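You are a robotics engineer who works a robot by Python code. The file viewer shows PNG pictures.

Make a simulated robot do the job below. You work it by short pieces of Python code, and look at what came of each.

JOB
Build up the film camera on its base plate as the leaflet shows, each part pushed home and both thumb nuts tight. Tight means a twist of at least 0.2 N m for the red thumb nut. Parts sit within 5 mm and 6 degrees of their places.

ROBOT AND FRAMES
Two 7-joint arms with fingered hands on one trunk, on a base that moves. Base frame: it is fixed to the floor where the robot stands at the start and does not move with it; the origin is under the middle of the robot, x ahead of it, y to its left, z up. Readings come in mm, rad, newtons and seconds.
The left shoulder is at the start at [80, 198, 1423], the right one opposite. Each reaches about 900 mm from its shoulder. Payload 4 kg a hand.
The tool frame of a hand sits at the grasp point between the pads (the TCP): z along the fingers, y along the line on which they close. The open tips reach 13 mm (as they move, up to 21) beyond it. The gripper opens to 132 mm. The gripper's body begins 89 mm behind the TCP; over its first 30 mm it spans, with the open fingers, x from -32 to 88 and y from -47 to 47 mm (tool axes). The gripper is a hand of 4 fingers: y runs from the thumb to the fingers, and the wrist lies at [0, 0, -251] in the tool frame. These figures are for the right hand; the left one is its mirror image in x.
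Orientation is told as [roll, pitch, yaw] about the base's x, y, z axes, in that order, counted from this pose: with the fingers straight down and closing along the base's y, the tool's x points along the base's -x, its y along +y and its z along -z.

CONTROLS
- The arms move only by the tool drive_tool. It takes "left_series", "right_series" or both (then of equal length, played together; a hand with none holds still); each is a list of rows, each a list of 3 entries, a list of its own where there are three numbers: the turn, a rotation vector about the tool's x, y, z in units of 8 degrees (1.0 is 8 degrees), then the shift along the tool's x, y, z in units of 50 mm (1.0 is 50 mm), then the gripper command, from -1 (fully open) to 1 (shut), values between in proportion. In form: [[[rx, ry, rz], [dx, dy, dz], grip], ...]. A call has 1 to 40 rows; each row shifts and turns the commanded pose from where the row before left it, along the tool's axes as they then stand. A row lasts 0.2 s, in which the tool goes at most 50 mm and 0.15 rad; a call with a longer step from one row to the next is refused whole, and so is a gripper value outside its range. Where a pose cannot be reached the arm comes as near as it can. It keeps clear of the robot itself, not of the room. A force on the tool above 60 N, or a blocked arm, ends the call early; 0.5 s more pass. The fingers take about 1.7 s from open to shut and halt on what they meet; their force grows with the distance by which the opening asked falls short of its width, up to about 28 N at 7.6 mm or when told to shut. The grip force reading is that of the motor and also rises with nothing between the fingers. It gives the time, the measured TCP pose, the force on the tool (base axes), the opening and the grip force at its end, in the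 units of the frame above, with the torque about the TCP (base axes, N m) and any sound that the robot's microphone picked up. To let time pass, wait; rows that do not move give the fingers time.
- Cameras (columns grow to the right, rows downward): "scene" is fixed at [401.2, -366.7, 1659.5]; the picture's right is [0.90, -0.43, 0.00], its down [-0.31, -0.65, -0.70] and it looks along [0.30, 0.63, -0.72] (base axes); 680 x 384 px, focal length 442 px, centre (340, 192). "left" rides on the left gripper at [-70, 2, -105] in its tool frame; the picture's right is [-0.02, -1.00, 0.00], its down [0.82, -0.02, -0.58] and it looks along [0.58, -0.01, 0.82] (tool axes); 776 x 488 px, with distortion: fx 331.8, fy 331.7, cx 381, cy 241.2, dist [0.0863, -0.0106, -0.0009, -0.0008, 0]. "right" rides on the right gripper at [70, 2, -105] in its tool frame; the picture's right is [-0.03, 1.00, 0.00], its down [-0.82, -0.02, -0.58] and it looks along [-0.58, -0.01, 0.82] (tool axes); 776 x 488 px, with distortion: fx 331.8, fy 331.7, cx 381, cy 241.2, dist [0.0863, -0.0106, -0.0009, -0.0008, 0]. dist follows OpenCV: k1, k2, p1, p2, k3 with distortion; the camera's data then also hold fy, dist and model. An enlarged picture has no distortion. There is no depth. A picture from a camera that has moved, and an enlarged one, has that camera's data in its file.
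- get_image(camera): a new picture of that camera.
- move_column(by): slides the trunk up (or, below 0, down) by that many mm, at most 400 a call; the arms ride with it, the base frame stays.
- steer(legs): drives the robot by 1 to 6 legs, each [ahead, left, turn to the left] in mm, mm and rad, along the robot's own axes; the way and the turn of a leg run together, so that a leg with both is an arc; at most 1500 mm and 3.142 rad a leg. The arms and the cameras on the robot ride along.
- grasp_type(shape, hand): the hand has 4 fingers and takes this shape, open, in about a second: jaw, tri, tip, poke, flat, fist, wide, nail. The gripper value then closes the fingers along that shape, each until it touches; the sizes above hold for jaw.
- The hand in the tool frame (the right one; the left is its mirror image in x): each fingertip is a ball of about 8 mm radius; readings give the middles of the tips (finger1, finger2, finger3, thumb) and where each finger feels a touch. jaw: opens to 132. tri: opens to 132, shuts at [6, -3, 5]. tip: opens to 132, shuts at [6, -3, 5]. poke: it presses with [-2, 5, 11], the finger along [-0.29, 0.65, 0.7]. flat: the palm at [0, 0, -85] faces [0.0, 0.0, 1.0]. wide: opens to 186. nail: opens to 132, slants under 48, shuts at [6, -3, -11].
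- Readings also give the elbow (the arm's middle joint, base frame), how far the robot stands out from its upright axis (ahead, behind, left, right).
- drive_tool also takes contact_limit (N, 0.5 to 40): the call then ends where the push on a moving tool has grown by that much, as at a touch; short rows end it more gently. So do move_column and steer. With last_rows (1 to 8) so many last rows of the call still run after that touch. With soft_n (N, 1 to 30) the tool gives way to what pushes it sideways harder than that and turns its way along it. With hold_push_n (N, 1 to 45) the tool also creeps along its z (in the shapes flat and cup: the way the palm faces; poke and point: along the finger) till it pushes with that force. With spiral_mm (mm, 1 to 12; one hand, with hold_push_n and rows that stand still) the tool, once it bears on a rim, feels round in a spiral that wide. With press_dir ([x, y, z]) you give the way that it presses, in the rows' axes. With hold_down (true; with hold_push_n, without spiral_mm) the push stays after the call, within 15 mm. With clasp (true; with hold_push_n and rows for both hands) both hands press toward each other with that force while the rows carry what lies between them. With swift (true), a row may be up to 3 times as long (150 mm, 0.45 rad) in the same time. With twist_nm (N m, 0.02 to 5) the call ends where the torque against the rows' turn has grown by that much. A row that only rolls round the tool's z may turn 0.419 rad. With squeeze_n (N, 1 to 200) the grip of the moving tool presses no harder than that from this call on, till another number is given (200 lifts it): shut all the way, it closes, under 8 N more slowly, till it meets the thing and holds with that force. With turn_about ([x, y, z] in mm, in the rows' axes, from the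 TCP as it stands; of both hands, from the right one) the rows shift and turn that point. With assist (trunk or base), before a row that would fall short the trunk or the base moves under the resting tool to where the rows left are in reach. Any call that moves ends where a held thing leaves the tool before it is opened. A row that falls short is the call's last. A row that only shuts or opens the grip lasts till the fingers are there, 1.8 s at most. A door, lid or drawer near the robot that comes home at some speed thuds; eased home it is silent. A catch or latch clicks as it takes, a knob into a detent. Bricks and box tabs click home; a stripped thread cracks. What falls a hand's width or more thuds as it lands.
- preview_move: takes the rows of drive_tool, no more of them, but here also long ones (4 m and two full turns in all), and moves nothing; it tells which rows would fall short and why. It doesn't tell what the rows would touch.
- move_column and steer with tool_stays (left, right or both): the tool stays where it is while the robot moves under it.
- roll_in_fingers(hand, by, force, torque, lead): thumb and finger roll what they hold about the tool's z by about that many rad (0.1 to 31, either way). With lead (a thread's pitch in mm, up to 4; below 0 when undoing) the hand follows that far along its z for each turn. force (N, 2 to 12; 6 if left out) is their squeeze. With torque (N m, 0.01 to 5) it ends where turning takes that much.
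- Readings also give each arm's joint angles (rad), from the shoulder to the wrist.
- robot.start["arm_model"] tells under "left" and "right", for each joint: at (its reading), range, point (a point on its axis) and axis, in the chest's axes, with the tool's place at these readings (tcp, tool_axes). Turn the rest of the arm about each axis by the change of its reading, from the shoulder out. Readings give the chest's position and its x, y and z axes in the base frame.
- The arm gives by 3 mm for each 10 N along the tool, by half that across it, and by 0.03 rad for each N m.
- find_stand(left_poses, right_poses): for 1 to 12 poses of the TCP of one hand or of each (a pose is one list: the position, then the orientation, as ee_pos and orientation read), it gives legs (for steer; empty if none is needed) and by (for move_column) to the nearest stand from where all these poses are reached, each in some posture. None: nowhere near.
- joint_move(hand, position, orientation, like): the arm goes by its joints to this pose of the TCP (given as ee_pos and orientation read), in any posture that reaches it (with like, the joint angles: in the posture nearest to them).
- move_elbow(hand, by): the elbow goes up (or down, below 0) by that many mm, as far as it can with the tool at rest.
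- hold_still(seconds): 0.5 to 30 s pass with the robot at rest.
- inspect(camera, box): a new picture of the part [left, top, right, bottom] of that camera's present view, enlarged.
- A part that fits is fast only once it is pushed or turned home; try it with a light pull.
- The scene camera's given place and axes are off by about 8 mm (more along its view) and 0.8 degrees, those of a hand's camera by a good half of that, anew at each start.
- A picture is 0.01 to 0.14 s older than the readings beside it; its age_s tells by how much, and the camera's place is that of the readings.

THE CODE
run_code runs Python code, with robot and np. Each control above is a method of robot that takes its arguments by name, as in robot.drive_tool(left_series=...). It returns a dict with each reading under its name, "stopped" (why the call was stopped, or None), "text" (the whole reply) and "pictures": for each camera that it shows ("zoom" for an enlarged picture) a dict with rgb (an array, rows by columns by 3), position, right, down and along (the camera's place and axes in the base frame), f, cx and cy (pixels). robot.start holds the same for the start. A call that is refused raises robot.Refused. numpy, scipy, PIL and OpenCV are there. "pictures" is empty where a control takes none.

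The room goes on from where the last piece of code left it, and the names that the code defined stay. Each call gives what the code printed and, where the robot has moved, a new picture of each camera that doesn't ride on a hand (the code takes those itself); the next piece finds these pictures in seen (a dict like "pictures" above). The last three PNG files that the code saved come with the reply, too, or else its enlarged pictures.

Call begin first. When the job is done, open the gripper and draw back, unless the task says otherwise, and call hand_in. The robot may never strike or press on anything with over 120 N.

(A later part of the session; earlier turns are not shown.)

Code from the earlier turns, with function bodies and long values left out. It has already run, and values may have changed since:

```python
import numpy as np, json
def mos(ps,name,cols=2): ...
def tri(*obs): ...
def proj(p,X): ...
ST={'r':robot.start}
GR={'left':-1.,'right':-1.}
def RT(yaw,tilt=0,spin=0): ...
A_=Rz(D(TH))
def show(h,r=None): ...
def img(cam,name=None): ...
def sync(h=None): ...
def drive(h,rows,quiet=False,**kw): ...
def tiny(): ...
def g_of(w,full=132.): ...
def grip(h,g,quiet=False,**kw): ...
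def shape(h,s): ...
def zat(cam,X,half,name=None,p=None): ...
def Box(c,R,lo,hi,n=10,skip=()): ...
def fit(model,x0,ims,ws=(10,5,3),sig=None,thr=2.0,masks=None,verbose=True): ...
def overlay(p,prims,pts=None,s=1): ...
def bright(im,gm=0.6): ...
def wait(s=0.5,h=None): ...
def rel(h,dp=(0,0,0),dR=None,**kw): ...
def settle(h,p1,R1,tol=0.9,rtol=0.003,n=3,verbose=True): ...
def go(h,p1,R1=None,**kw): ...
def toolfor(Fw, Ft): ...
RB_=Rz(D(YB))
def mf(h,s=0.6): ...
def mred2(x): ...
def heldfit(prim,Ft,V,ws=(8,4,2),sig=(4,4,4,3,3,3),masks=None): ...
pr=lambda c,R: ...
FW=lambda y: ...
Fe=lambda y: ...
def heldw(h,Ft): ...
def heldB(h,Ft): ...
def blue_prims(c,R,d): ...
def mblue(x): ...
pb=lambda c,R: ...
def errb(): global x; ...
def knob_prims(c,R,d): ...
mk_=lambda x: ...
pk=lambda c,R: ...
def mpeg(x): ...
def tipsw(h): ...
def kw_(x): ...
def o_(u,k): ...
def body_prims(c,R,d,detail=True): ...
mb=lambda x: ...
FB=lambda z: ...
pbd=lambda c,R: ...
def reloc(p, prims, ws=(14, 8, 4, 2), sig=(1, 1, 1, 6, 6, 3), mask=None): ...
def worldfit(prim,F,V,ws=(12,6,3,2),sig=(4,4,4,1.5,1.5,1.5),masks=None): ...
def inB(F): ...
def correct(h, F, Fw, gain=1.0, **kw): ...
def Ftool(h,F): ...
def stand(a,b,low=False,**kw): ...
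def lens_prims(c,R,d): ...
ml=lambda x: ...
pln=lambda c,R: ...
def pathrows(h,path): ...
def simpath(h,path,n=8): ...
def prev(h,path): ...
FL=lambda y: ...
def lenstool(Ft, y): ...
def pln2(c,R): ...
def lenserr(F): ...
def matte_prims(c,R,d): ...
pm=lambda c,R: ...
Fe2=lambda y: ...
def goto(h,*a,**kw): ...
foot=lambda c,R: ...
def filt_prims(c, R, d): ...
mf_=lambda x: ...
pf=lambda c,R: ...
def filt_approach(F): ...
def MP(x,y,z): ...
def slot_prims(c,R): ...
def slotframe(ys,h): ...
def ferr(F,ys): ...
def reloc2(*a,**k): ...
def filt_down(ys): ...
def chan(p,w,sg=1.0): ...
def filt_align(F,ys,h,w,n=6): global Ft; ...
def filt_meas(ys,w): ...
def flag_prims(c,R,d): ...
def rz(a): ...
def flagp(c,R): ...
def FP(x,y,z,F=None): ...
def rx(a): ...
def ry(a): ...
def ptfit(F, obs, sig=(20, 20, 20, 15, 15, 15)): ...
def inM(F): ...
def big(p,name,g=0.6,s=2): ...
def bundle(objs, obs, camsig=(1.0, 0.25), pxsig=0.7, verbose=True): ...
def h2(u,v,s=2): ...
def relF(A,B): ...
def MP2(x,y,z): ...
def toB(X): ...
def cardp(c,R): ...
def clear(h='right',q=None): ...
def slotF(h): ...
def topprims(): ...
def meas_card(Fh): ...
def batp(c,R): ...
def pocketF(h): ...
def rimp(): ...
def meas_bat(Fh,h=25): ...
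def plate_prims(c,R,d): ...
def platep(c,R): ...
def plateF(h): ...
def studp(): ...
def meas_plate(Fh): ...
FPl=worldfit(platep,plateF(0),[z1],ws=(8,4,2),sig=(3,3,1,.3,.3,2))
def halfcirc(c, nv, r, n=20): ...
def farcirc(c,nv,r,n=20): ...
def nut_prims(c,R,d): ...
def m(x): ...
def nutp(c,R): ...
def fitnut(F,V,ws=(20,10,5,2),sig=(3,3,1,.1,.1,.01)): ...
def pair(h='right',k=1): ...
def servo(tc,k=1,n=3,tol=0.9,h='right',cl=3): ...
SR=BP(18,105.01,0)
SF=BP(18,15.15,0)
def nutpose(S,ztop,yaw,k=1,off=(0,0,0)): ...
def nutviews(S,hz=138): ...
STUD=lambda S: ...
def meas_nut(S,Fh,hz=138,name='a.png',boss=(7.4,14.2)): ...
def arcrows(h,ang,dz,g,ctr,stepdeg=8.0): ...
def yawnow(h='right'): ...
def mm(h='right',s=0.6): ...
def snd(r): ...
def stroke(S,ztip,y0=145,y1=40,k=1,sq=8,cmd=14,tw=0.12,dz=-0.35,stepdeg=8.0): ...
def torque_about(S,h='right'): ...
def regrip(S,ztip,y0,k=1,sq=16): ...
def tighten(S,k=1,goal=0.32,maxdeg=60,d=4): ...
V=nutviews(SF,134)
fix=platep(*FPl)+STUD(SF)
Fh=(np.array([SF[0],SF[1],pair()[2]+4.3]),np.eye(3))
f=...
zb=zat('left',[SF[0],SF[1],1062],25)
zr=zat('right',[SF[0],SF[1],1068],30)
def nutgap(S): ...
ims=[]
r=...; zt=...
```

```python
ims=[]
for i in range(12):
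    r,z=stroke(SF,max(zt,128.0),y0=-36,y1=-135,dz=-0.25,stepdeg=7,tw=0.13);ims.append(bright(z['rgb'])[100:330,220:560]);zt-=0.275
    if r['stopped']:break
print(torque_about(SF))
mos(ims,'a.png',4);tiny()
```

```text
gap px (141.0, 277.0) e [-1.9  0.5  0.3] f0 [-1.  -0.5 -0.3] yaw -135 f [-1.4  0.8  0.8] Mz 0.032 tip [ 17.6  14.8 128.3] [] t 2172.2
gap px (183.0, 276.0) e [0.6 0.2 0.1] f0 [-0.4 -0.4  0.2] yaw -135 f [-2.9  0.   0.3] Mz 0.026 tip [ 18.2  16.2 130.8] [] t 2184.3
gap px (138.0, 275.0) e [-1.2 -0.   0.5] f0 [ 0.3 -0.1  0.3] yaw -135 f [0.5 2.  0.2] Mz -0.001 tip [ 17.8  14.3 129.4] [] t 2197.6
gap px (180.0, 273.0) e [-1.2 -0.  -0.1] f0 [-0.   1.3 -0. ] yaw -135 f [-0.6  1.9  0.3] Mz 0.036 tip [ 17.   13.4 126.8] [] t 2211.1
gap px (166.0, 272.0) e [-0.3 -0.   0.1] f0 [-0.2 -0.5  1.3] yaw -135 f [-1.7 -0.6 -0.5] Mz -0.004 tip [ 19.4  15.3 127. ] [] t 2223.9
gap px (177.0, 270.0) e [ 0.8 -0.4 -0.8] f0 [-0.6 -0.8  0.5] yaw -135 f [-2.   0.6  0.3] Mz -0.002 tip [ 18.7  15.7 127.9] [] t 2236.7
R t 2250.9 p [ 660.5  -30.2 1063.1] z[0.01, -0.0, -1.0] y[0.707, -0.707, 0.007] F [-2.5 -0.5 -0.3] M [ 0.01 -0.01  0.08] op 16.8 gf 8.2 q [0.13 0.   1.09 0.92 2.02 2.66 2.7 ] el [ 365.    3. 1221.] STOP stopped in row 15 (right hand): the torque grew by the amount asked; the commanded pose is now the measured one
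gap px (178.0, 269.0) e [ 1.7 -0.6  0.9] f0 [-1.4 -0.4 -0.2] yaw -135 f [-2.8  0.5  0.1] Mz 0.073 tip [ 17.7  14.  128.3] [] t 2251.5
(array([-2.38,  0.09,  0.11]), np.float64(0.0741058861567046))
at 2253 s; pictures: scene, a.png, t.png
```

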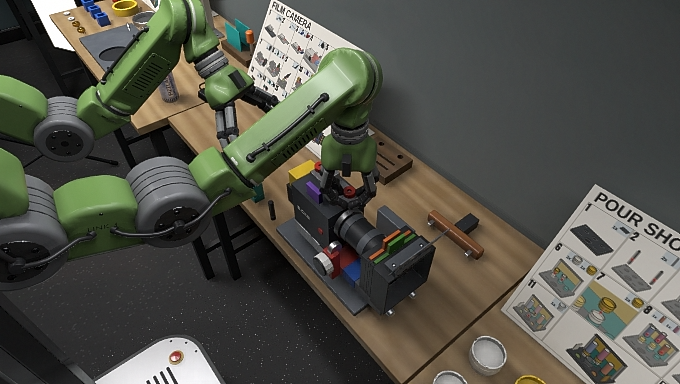

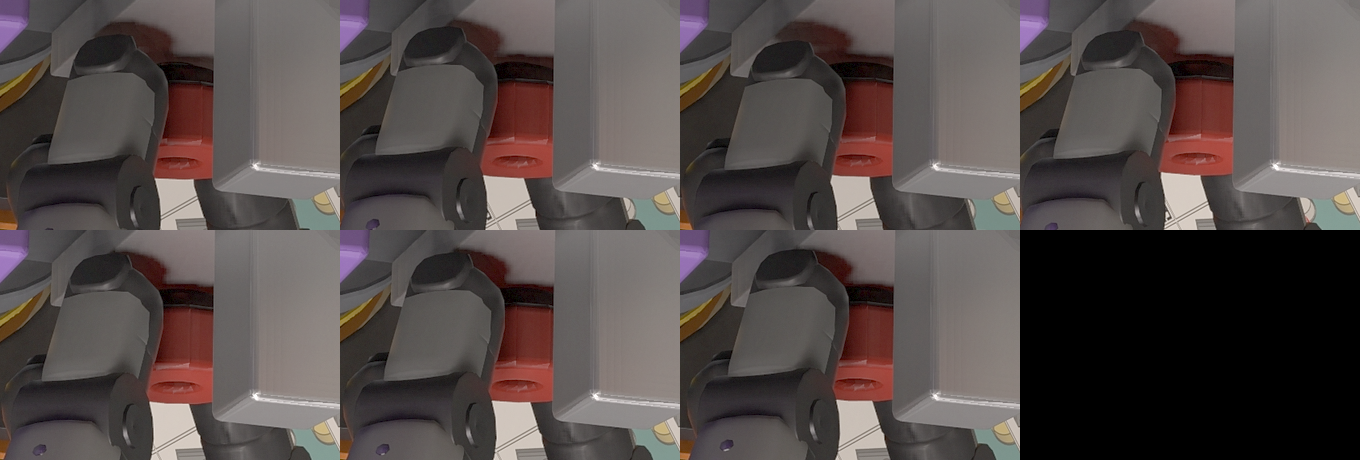

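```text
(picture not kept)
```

```python
regrip(SF,127.5,-40,sq=20)
ims=[]
for i in range(15):
    b=tighten(SF,maxdeg=6,d=6);ims.append(zat('right',[SF[0],SF[1],1062],30)['rgb'][20:420:2,190:590:2])
    f=A_.T@np.array(ST['r']['right_mean force'])
    if np.hypot(*f[:2])>2.2: rel('right',[f[0]*.2,f[1]*.2,0],quiet=True,check=False)
    if b>0.32:break
mos(ims,'a.png',5);tiny()
```

```text
regrip e [-0.5 -0.7 -2. ] tips [ 18.8  13.7 126.3] [[18.4, 11.6, 5.2], None, None, [22.0, -17.4, 12.5]] gf 19.5 (array([ 2.31, -2.29,  0.65]), np.float64(0.1860557198883277))
yaw -45.1 F [ 1.5 -3.9  2.2] Mz 0.359 tipz 126.3 []
at 2269 s; pictures: scene, a.png, t.png
```

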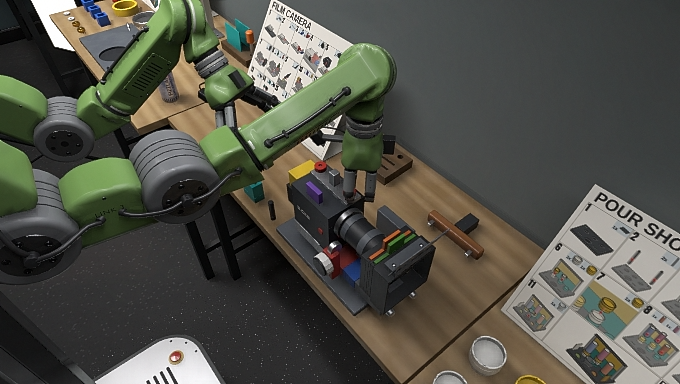

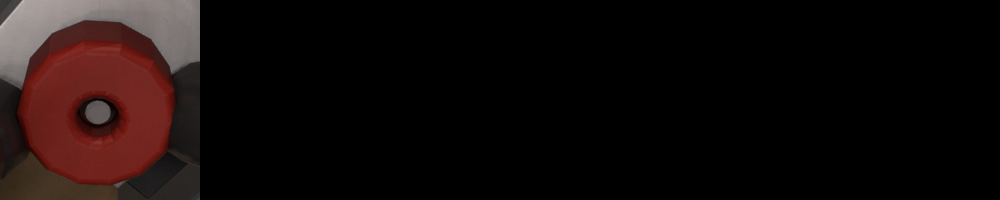

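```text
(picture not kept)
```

```python
grip('right',g_of(14),quiet=True,squeeze_n=8);grip('right',g_of(32),quiet=True,squeeze_n=200);sync('right');rel('right',[0,0,2.5],quiet=True)
regrip(SF,128.8,-38,sq=20)
def tighten2(S,n,goal=0.32):
    ims=[]
    for i in range(n):
        b=tighten(S,maxdeg=6,d=6);tc=ST['r']['right_touch'];print('    ',tc);ims.append(zat('right',[S[0],S[1],1062],30)['rgb'][20:420,190:590])
        f=A_.T@np.array(ST['r']['right_mean force']);low=any(t is not None and t[2]>9 for t in tc)
        d=np.array([f[0]*.2,f[1]*.2,0]) if np.hypot(*f[:2])>2.2 else np.zeros(3)
        if low or f[2]>1.5:d[2]=0.7
        if d.any(): rel('right',d,quiet=True,check=False)
        if b>goal and not low:break
    return ims
ims=tighten2(SF,15);mos([i[::2,::2] for i in ims],'a.png',5);tiny()
```

```text
regrip e [-0.2  0.3  0.3] tips [ 19.8  13.4 127.7] [[19.6, 11.4, 3.3], None, None, [17.6, -11.1, 4.3]] gf 20.0 (array([-0.94, -0.67,  0.03]), np.float64(-0.029900226732287052))
yaw -43.9 F [-0.4 -0.3 -0.1] Mz 0.069 tipz 129.1 []
     [[17.9, 11.5, 5.2], None, None, [18.0, -11.1, 5.5]]
yaw -49.6 F [-2.4  0.1 -0. ] Mz 0.095 tipz 130.1 []
     [[17.2, 11.6, 5.0], None, None, [17.8, -11.2, 4.8]]
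yaw -55.8 F [-2.9  0.6 -2.5] Mz 0.090 tipz 129.4 []
     [[18.0, 12.1, 5.2], None, None, [18.2, -10.8, 4.9]]
yaw -61.6 F [-3.6 -2.7 -0.1] Mz 0.139 tipz 129.5 []
     [[18.3, 11.0, 5.1], None, None, [17.7, -12.0, 4.8]]
yaw -67.9 F [ 0.5 -1.3  0.1] Mz 0.141 tipz 128.7 []
     [[17.8, 11.6, 4.7], None, None, [18.6, -11.0, 5.2]]
yaw -73.7 F [-2.5 -1.1 -0.3] Mz 0.140 tipz 128.9 []
     [[18.7, 10.7, 5.3], None, None, [18.1, -12.0, 4.6]]
yaw -79.8 F [ 0.7 -1.4 -0.2] Mz 0.160 tipz 128.1 []
     [[17.9, 12.2, 5.3], None, None, [17.7, -11.8, 4.6]]
yaw -85.7 F [0.5 1.3 0. ] Mz 0.179 tipz 129.2 []
     [[17.9, 11.8, 5.1], None, None, [17.9, -10.3, 6.0]]
yaw -91.6 F [-1.3  1.5  0.1] Mz 0.177 tipz 128.4 []
     [[18.3, 11.3, 5.0], None, None, [18.5, -11.8, 5.4]]
yaw -97.5 F [-3.7 -0.6  0.1] Mz 0.202 tipz 128.8 []
     [[17.4, 11.2, 5.7], None, None, [18.0, -12.5, 5.2]]
yaw -103.4 F [-0.4 -0.6  0. ] Mz 0.252 tipz 128.8 []
     [[18.3, 12.3, 4.7], None, None, [19.2, -11.8, 5.2]]
yaw -109.3 F [-0.5  0.9 -0.2] Mz 0.233 tipz 129.9 []
     [[18.2, 12.0, 5.1], None, None, [18.3, -11.5, 4.6]]
yaw -115.5 F [-1.8  1.9 -0.1] Mz 0.311 tipz 130.2 []
     [[18.8, 11.4, 5.7], None, None, [18.7, -11.5, 4.7]]
yaw -122.2 F [-6.3 -5.9  0. ] Mz 0.079 tipz 129.2 []
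     [[20.9, 10.1, 4.2], None, None, [20.1, -11.6, 4.6]]
yaw -128.0 F [-6.  -2.7  0.1] Mz 0.074 tipz 128.9 []
     [[20.1, 9.4, 4.7], None, None, [19.7, -11.0, 5.0]]
at 2325 s; pictures: scene, a.png, t.png
```

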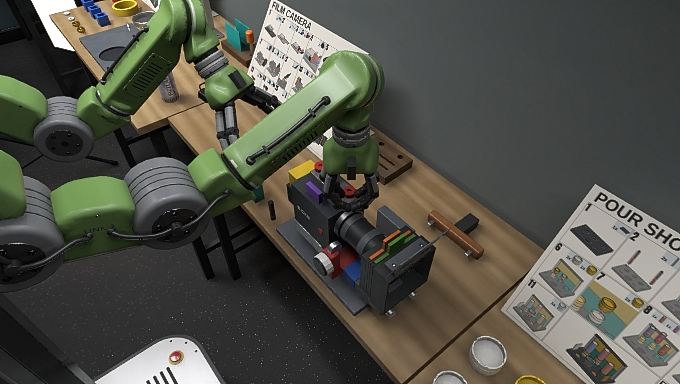

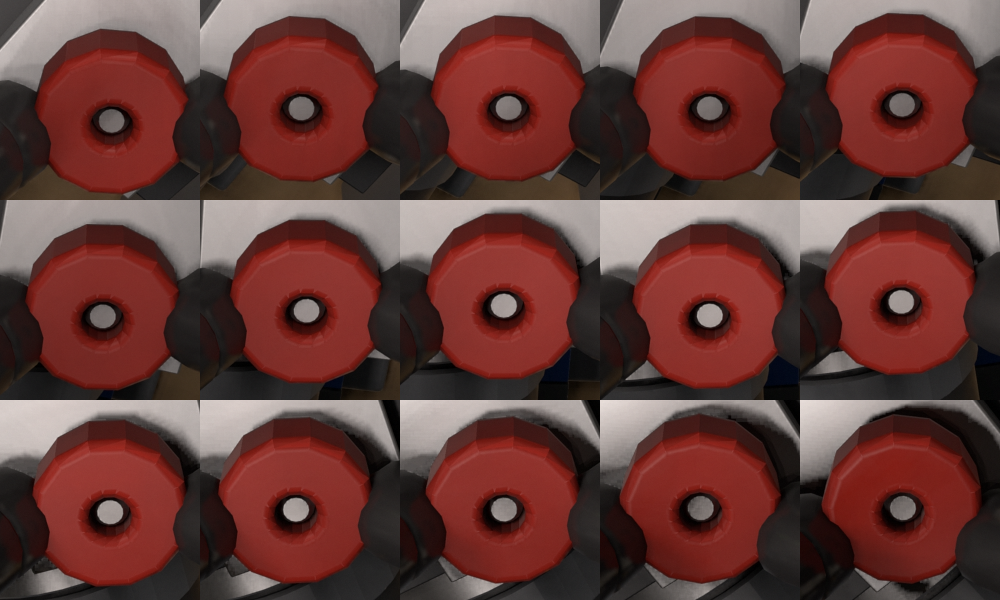

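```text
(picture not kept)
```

```python
grip('right',g_of(32),quiet=True,squeeze_n=200);sync('right')
regrip(SF,128.5,-55,sq=22)
ims=[]
for i in range(9):
    ims+=tighten2(SF,1)
    F_,Mz=torque_about(SF)
    if Mz>0.31 or np.hypot(*F_[:2])>6:break
mos(ims,'a.png',4);tiny()
```

```text
regrip e [-0.5  0.4 -0.7] tips [ 18.3  14.8 129.4] [[19.2, 11.7, 5.4], None, None, [19.3, -10.9, 4.3]] gf 22.0 (array([ 0.  ,  1.81, -0.25]), np.float64(-0.05451050777296268))
yaw -60.6 F [2.1 0.5 0.2] Mz 0.089 tipz 128.2 []
     [[17.7, 11.7, 4.4], None, None, [18.0, -10.8, 3.8]]
yaw -66.4 F [-1.9  0.8  0. ] Mz 0.237 tipz 129.0 []
     [[17.8, 12.0, 6.1], None, None, [19.0, -11.9, 4.3]]
yaw -72.3 F [ 0.8 -1.4  0. ] Mz 0.278 tipz 130.3 []
     [[18.1, 11.7, 5.1], None, None, [18.7, -11.3, 4.1]]
yaw -78.3 F [ 0.9  2.3 -0. ] Mz 0.288 tipz 130.2 []
     [[17.9, 12.0, 5.3], None, None, [18.7, -11.0, 3.5]]
yaw -84.6 F [-0.6  1.   0.1] Mz 0.275 tipz 129.4 []
     [[17.6, 12.8, 6.0], None, None, [20.1, -11.5, 4.5]]
yaw -90.6 F [ 1.3  0.5 -0.2] Mz 0.315 tipz 128.4 []
     [[19.0, 11.6, 4.8], None, None, [20.8, -11.8, 4.3]]
at 2364 s; pictures: scene, a.png, t.png
```

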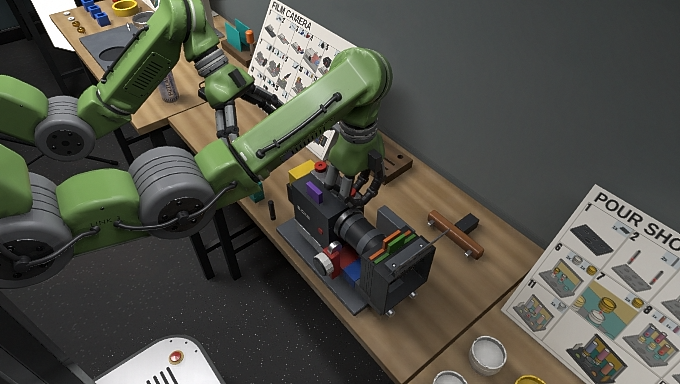

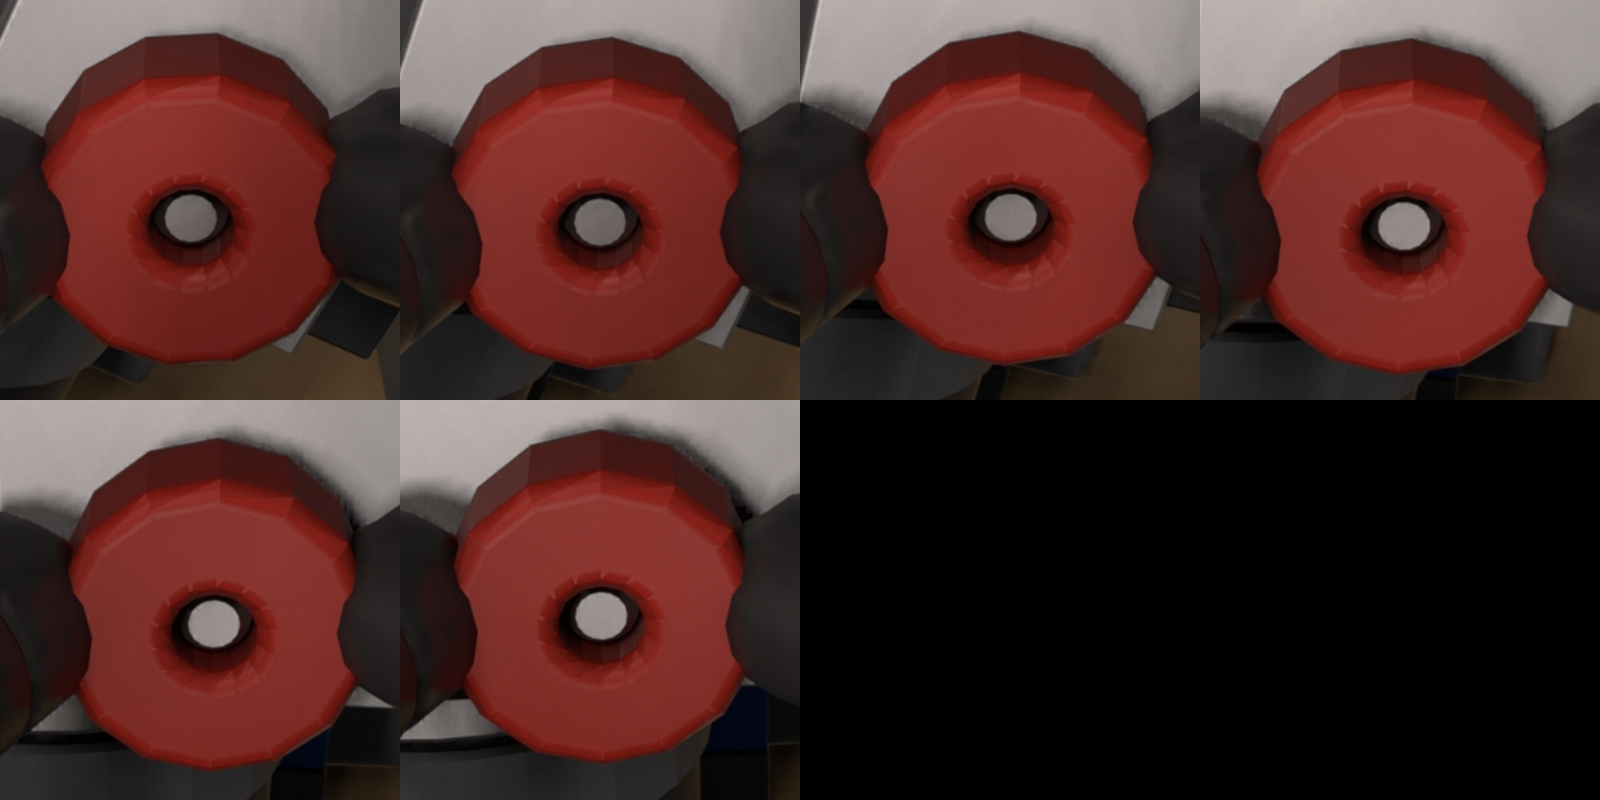

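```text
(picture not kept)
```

```python
grip('right',g_of(14),quiet=True,squeeze_n=8);grip('right',g_of(34),quiet=True,squeeze_n=200);wait(.5);sync('right')
rel('right',[0,0,55],step=8,quiet=True)
goto('left',[610,265,1110],quiet=True)
goto('right',[675,40,1125],RT(10),quiet=True)
p_,R_=nutpose(SR,1120,120);goto('right',p_,R_,quiet=True)
p_,R_=nutpose(SR,1064.5,120);r=goto('right',p_,R_,step=4,contact_limit=3);assert not r['stopped']
regrip(SR,128.5,120,sq=22)
ims=[]
for i in range(9):
    ims+=tighten2(SR,1)
    F_,Mz=torque_about(SR)
    if Mz>0.30 or np.hypot(*F_[:2])>6:break
mos(ims,'a.png',4);tiny()
```

```text
R t 2380.7 p [ 664.2   89.4 1064.7] z[0.0, -0.002, -1.0] y[-0.863, -0.505, 0.001] F [ 0.9  0.6 -0.6] M [ 0.01 -0.02 -0.02] op 34.2 gf 0.0 q [-0.13 -0.04  1.44  0.51  2.19  2.45 -1.33] el [ 364.   48. 1251.] 
regrip e [ 0.4  0.2 -0.4] tips [ 17.1 104.9 129. ] [[17.8, 10.5, 5.2], None, None, [16.9, -11.5, 5.0]] gf 22.4 (array([ 2.19,  1.65, -0.12]), np.float64(-0.014038649534876747))
yaw 114.7 F [ 1.   0.4 -0.1] Mz 0.131 tipz 129.5 []
     [[18.4, 10.9, 5.0], None, None, [18.1, -12.4, 5.4]]
yaw 108.7 F [ 0.5  0.5 -0.2] Mz 0.318 tipz 128.9 []
     [[17.7, 12.0, 4.8], None, None, [18.2, -12.7, 4.2]]
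at 2396 s; pictures: scene, a.png, t.png
```

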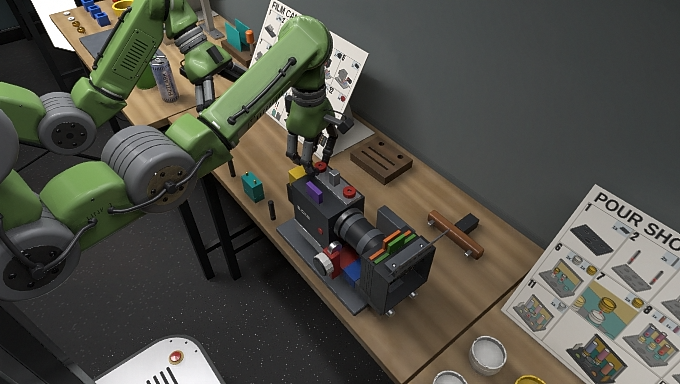

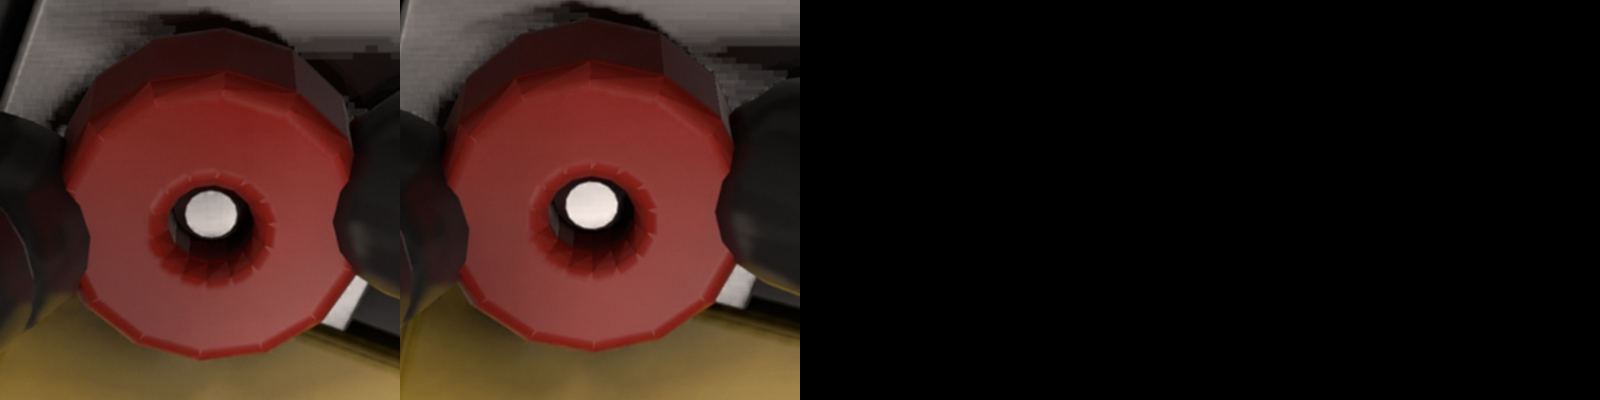

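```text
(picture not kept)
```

```python
grip('right',g_of(14),quiet=True,squeeze_n=8);grip('right',g_of(34),quiet=True,squeeze_n=200);wait(.5);sync('right')
rel('right',[0,0,60],step=8,quiet=True)
OBS={'body':([608,-35,860],[703,130,1042]),'top':([618,-30,1040],[692,90,1066]),'post':([664,20,1040],[682,38,1079]),'matte':([598,-200,860],[716,-128,1075]),'flag':([601,-218,1050],[714,-190,1119]),'lens':([625,-110,860],[686,-30,1030])}
goto('left',[610,330,1180],RT(-55,32,140),quiet=True);goto('left',[600,420,1230],RT(-20,32,70),quiet=True);goto('left',[620,440,1235],RT(0,35,0),quiet=True)
shape('right','jaw')
goto('right',[690,40,1160],RT(60,10),quiet=True);goto('right',[700,-20,1165],RT(0,15),quiet=True)
stand(265,140);show('right');show('left')
goto('right',[880,-125,1060],RT(0,10),quiet=True);wait(1);print(clear())
r1=img('right');A1=zat('right',[900,-135,875],100,p=r1);M1=zat('right',[780,-70,900],90,p=r1)
A0=zat('scene',[870,-120,880],120)
mos([A1,A0,M1,r1],'a.png');tiny()
```

```text
base [263.61 134.48  -0.19] None chest [ 267.62  133.62 1412.5 ]
R t 2417.2 p [ 841.6 -116.  1165.7] z[0.259, -0.003, -0.966] y[0.017, 1.0, 0.001] F [-0.4  0.5 -0.1] M [ 0.02 -0.01 -0.01] op 131.1 gf 0.1 q [0.12 0.   1.38 0.87 2.09 2.62 0.4 ] el [ 512.  -80. 1246.] 
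L t 2417.2 p [ 768.6  347.2 1236.2] z[0.575, -0.016, -0.818] y[0.022, 1.0, -0.004] F [-0.1  0.4 -1. ] M [ 0.01 -0.    0.  ] op 131.6 gf 0.0 q [ 0.07 -0.61  1.64  1.47  0.98 -2.42  2.44] el [ 409.  337. 1217.] 
{'body': 119, 'top': 103, 'post': 138, 'matte': 82, 'flag': 78, 'lens': 129}
at 2420 s; pictures: scene, a.png, t.png
```

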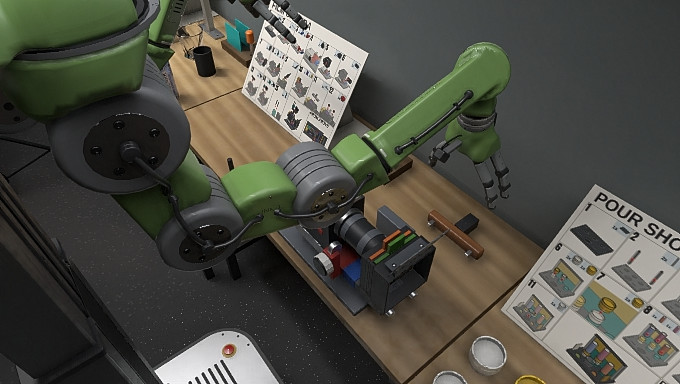

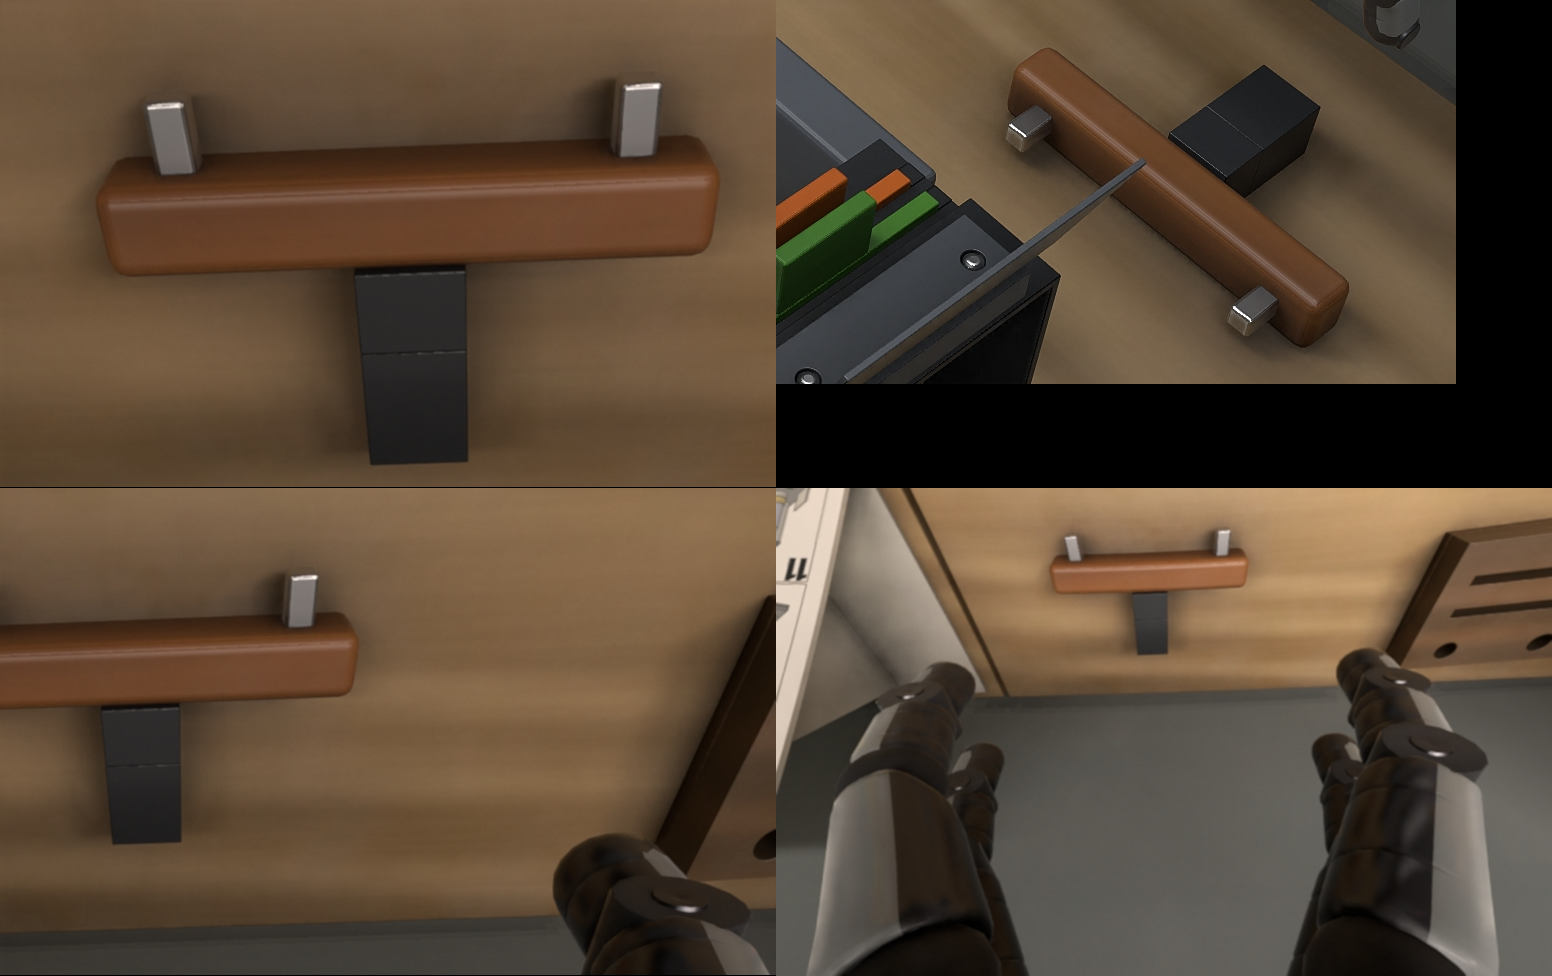

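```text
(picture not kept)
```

```python
e1=tri((A1,(370,464)),(A0,(544,107)));e2=tri((A1,(468,461)),(A0,(488,65)));print(e1,e2)
print(tri((A1,(355,273)),(A0,(447,178))),tri((A1,(466,270)),(A0,(393,133))),tri((A1,(362,353)),(A0,(487,148))))
print(tri((A1,(166,104)),(A0,(467,314))),tri((A1,(641,85)),(A0,(245,130))))
def handle_prims(c,R,d):
    sx,sy,Ls,bx,y0,y1,bt,s0,s1,hx,hy,hh=d;c=np.array(c,float)
    o=[Box(c,R,[-sx,-sy,0],[sx,sy,Ls],8,skip=((2,1),)),Box(c,R,[-bx,y0,Ls],[bx,y1,Ls+bt],12)]
    for s in (s0,s1): o.append(Box(c,R,[-hx,s-hy,Ls+bt],[hx,s+hy,Ls+bt+hh],5,skip=((2,0),)))
    return o
Rl=np.array([[0,0,-1],[0,1,0],[1,0,0.]])
def m(x): return handle_prims(x[:3],rz(x[3])@Rl,x[4:])
c=(e1[0]+e2[0])/2
x=fit(m,[c[0],c[1],874,0,12.5,12,50,12,-67,67,21,-52,52,6,4,16],[A1,A0],ws=(12,7,4,2),sig=[3]*16)
mos([overlay(p,m(x)) for p in (A1,A0)],'a.png')
```

```text
(array([ 958.54, -142.72,  886.53]), [0.48, 0.48]) (array([ 959.78, -114.68,  884.7 ]), [0.35, 0.35])
(array([ 903.62, -142.58,  885.6 ]), [0.71, 0.71]) (array([ 904.38, -115.02,  885.  ]), [0.27, 0.27]) (array([ 924.86, -142.64,  886.97]), [0.1, 0.1])
(array([ 867.42, -184.54,  876.13]), [0.03, 0.03]) (array([866.53, -74.95, 877.29]), [0.44, 0.44])
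fit [ 958.19 -128.95  874.01    0.51   14.01   13.98   47.17    7.62  -68.71   66.1    22.91  -53.37   56.24    0.48    4.1    19.6 ] sd [0.2  0.06 0.14 0.05 0.25 0.06 0.63 0.12 0.11 0.15 0.61 0.1  0.1  0.13 0.05 0.08] n 289 inl 209
at 2420 s; pictures: a.png
```

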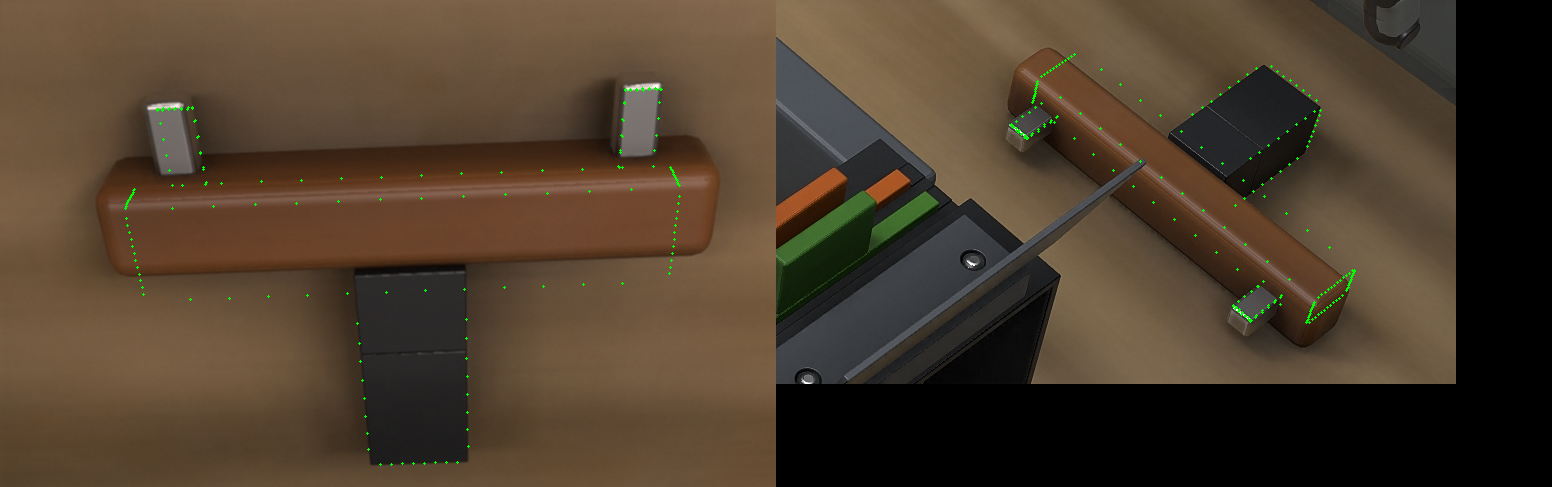

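```python
x=fit(m,[959,-128.8,874,0.5,13.8,13.9,55,13,-72,72,20.5,-55,55,3.8,3.8,16.5],[A1,A0],ws=(5,3,2),sig=[1,1,.5,1,.3,.3,1,1,1,1,1,1,1,.3,.3,1])
mos([overlay(p,m(x)) for p in (A1,A0)],'a.png')
```

```text
fit [ 958.74 -128.75  873.25    0.45   13.88   13.83   54.98   14.27  -72.21   73.7    20.33  -54.94   54.84    4.71    4.23   17.28] sd [0.17 0.07 0.13 0.04 0.19 0.06 0.24 0.1  0.1  0.09 0.19 0.11 0.1  0.13 0.05 0.08] n 334 inl 233
at 2420 s; pictures: a.png
```

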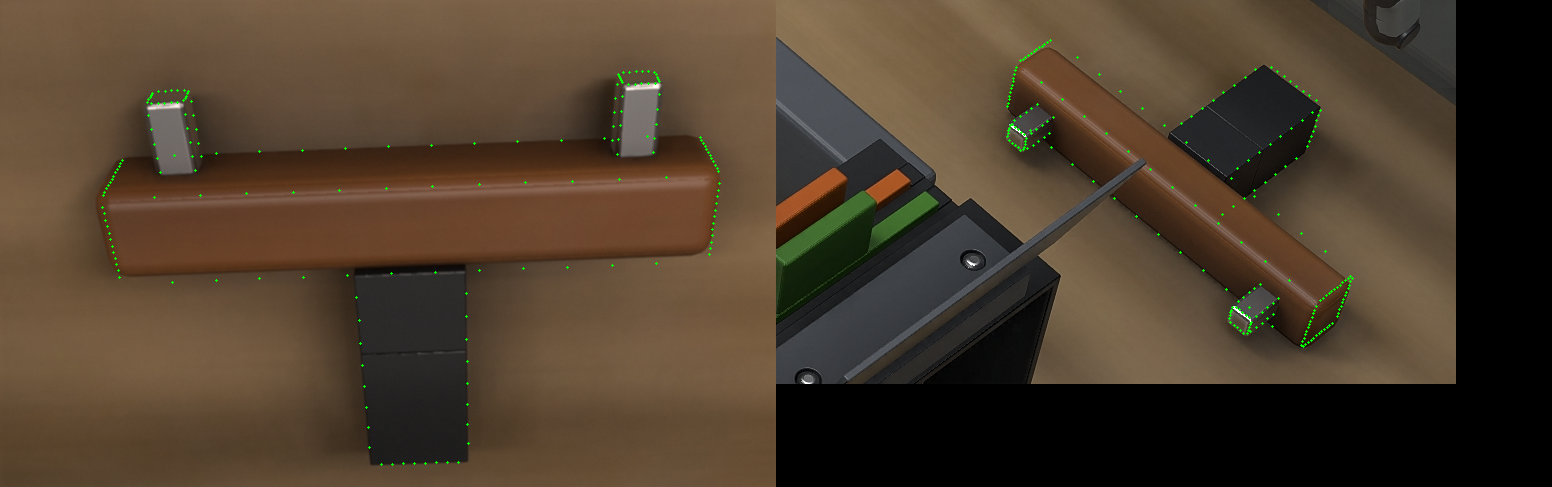

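```python
HD=[13.9,13.9,55,14,-73,73,20.3,-54.9,54.9,4.4,4.2,17.2]
def handlep(c,R): return handle_prims(c,R,HD)
FH=(np.array([958.7,-128.8,874.8]),rz(0.45)@Rl)
Rg=RT(0.45,10,0)
def ctr4(h='right'): return tipsw(h).mean(0)
goto('right',[934,-129,950],Rg,g=g_of(48),step=20,quiet=True);settle('right',[934,-129,930],Rg);wait(.7);print(clear())
z1=zat('right',[915,-129,880],100);FH=worldfit(handlep,FH,[z1],ws=(8,4,2),sig=(3,3,.5,.1,.1,2));print(FH[0])
tc=FH[0]+FH[1]@np.array([2.5,0,24.5])
r=rel('right',tc-ctr4(),step=4,contact_limit=3);print(clear())
for i in range(3):
    e=tc-ctr4();print(e)
    if np.abs(e).max()<0.9:break
    rel('right',e*.6,quiet=True,contact_limit=3)
grip('right',g_of(22),squeeze_n=8,quiet=True);grip('right',1,squeeze_n=16);wait(.5);print(((tipsw('right')-FH[0])@FH[1]).round(1).tolist(),ST['r']['right_touch'])
rel('right',[0,0,12],step=4);wait(.6);print(mf('right'))
z2=zat('right',[915,-129,890],100);F3=worldfit(handlep,(FH[0]+[0,0,11],FH[1]),[z2],ws=(12,6,3,2),sig=(3,3,3,3,3,3))
wait(3);z3=zat('right',[915,-129,890],100);F4=worldfit(handlep,F3,[z3],ws=(8,4,2),sig=(3,3,3,3,3,3))
mos([overlay(z1,handlep(*FH)),overlay(z2,handlep(*F3)),overlay(z3,handlep(*F4))],'a.png');tiny()
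```

```text
R t 2424.1 p [ 933.3 -128.   930.9] z[0.176, 0.001, -0.984] y[-0.009, 1.0, -0.001] F [ 0.1 -0.4 -0.3] M [ 0.01 -0.02  0.03] op 47.5 gf 0.0 q [0.12 0.51 0.47 0.61 2.65 1.7  0.92] el [ 583.  -91. 1208.] 
{'body': 105, 'top': 86, 'post': 116, 'matte': 67, 'flag': 61, 'lens': 111}
fit [-0.16  0.07  0.13  0.02  0.01 -0.05] sd [0.05 0.06 0.12 0.09 0.08 0.05] n 117 inl 72
[ 958.54 -128.73  874.93]
R t 2428.1 p [ 931.7 -128.5  884. ] z[0.177, 0.001, -0.984] y[-0.009, 1.0, -0.001] F [ 0.4  0.  -0.5] M [-0.03  0.03  0.01] op 47.5 gf 0.1 q [0.12 0.59 0.31 0.55 2.72 1.51 1.  ] el [ 589.  -93. 1206.] 
{'body': 100, 'top': 81, 'post': 110, 'matte': 47, 'flag': 46, 'lens': 95}
[ 1.37 -0.45 -1.22]
[0.98 0.47 0.48]
[-0.44 -0.31  1.18]
R t 2431.3 p [ 933.7 -129.1  883.3] z[0.176, 0.001, -0.984] y[-0.009, 1.0, -0.001] F [0.6 0.4 0.3] M [ 0.06  0.02 -0.01] op 26.0 gf 15.7 q [0.12 0.61 0.3  0.54 2.73 1.5  1.  ] el [ 592.  -93. 1205.] 
[[1.2, 19.2, 42.0], [7.4, 19.1, 6.5], [7.3, -18.8, 7.3], [0.9, -19.6, 42.2]] [[18.7, 13.8, 3.9], [-17.3, 14.6, 4.0], [-18.1, -13.2, 4.1], [17.9, -14.0, 4.1]]
R t 2432.9 p [ 934.2 -130.1  894.7] z[0.177, 0.001, -0.984] y[-0.009, 1.0, -0.001] F [ 0.  -0.4 -1.8] M [ 0.02 -0.04  0.01] op 26.0 gf 15.8 q [0.12 0.58 0.34 0.56 2.71 1.55 0.98] el [ 585.  -93. 1209.] 
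[-0.1  -0.13 -1.41]
fit [-0.01 -0.4   1.7   0.82 -0.9   0.59] sd [0.04 0.06 0.14 0.13 0.1  0.06] n 111 inl 88
fit [ 0.2   0.12 -0.23 -0.07  0.09  0.21] sd [0.05 0.06 0.14 0.13 0.11 0.06] n 121 inl 74
at 2437 s; pictures: scene, a.png, t.png
```

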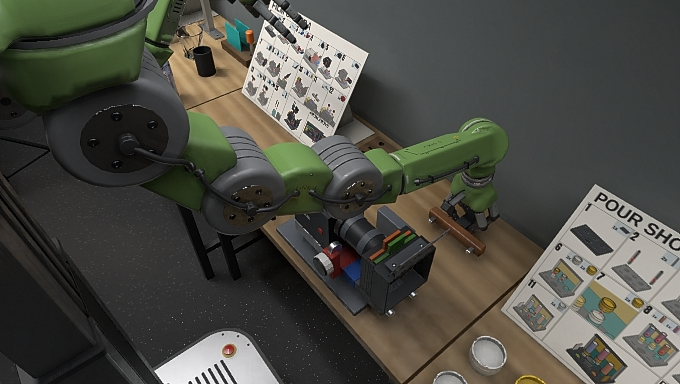

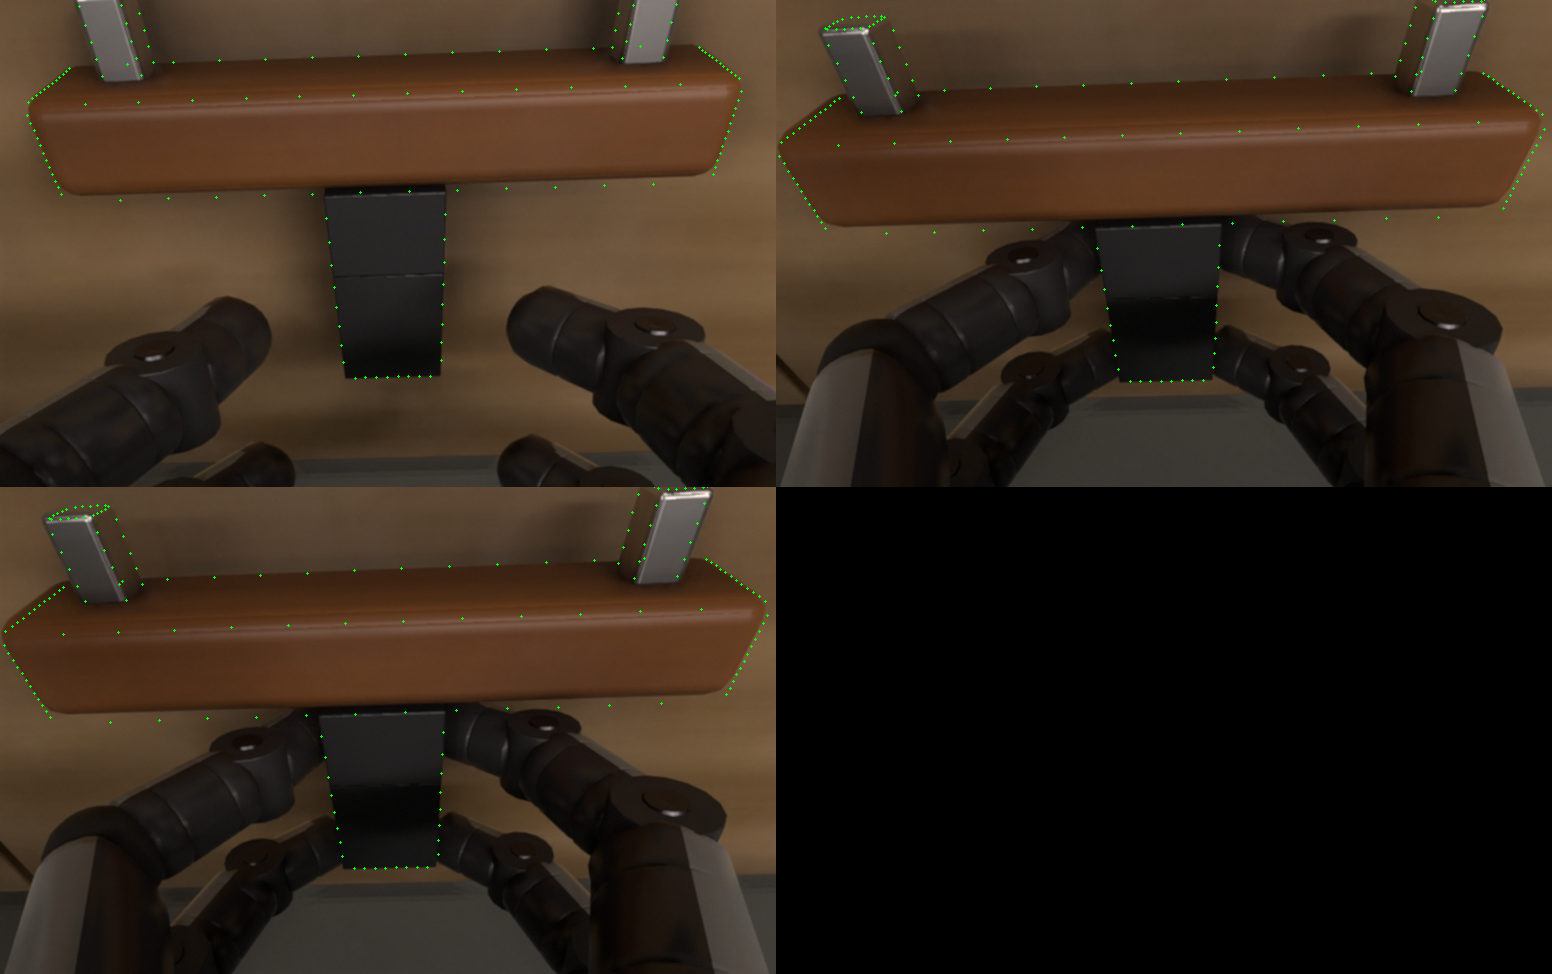

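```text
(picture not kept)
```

```python
Ft=Ftool('right',F4)
goto('right',[915,-120,1000],step=15,quiet=True)
goto('right',[880,-90,1130],RT(20,5),step=20,rstep=0.08,quiet=True)
goto('right',[870,-40,1150],RT(90,-3),step=20,rstep=0.08,quiet=True)
goto('right',[870,-20,1160],RT(140,-22),step=20,rstep=0.08,quiet=True);print(clear())
stand(50,170);show('right')
def handleF(h): return (FPl[0]+[0,0,h],RB_@rz(180))
pt,Rt=toolfor(handleF(42),Ft);print(pt,Rt)
prev('right',[([680,25,1170],RT(165,-50)),(pt+[0,0,30],Rt),(pt-[0,0,35],Rt)])
goto('right',[680,25,1170],RT(165,-50),step=20,rstep=0.08,quiet=True)
goto('right',pt+[0,0,30],Rt,step=20,rstep=0.08,quiet=True)
go('right',pt,Rt,step=8);wait(.5)
lp=[([600,390,1230],RT(-20,32,70)),([640,330,1180],RT(-60,32,140)),([672,250,1100],RT(-90,38,180))]
prev('left',lp);tiny()
```

```text
{'body': 183, 'top': 165, 'post': 180, 'matte': 172, 'flag': 175, 'lens': 200}
base [ 54.58 170.34  -0.08] None chest [  52.1   171.97 1404.7 ]
R t 2450.4 p [ 657.1   16.5 1160.8] z[0.287, -0.241, -0.927] y[-0.641, -0.767, 0.001] F [-0.2  0.1 -1.4] M [0.03 0.03 0.  ] op 26.0 gf 16.7 q [-0.23  0.07  1.54  0.46  1.99  2.29 -1.6 ] el [ 306.   14. 1280.] 
[ 664.35   28.91 1114.05] [[ 0.16  0.02  0.99]
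 [-0.01 -1.    0.03]
 [ 0.99 -0.01 -0.16]]
  sim [ 680.   25. 1170.] [-0.28 -0.41  1.5   1.02  2.26  1.59 -1.58] el [ 224.   -0. 1205.] err 0.000
  sim [ 664.35   28.91 1144.05] [-0.17 -0.73  1.13  1.44  2.68  0.53 -1.37] el [ 117.  -29. 1139.] err 0.000
  sim [ 664.35   28.91 1079.05] [-0.17 -0.65  0.95  1.38  2.57  0.36 -1.17] el [ 114.  -29. 1121.] err 0.001
10 every row is in reach
R t 2457.9 p [ 665.7   27.9 1112.5] z[0.987, 0.025, -0.159] y[0.023, -1.0, -0.014] F [ 0.6 -0.1 -2.2] M [ 0.03  0.02 -0.01] op 25.9 gf 16.1 q [-0.18 -0.66  0.96  1.49  2.65  0.47 -1.31] el [ 116.  -31. 1125.] 
  sim [ 600.  390. 1230.] [ 0.2  -0.18  1.39  1.31  1.46 -2.7   1.15] el [ 272.  395. 1216.] err 0.000
  sim [ 640.  330. 1180.] [ 0.18  0.21  0.94  1.2   1.87 -2.83 -0.46] el [ 334.  403. 1205.] err 0.001
  sim [ 672.  250. 1100.] [ 0.07  0.65  0.2   1.2   1.82 -2.63 -1.79] el [ 385.  385. 1189.] err 0.000
24 every row is in reach
at 2458 s; pictures: scene, t.png
```

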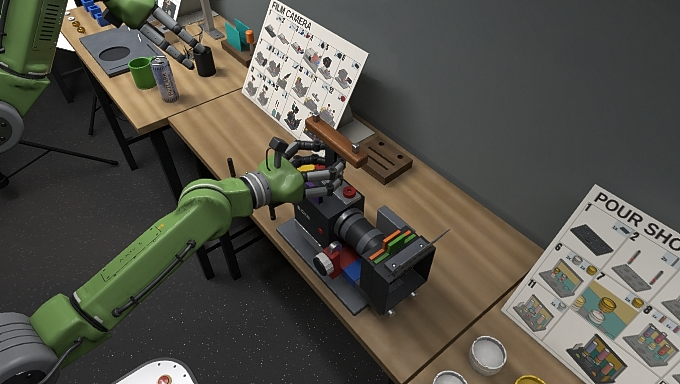

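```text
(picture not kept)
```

```python
for p_,R_ in lp: goto('left',p_,R_,quiet=True)
wait(.8)
def hviews(Fh):
    X=Fh[0]+[0,0,18];return zat('right',X,105),zat('left',X,75),zat('scene',X+[0,0,15],110)
Fh=heldw('right',Ft);V=hviews(Fh);fix=platep(*FPl)
mos([overlay(v,handlep(*Fh)+fix) for v in V]+[bright(V[1]['rgb'])],'a.png');tiny()
```

```text
at 2469 s; pictures: scene, a.png, t.png
```

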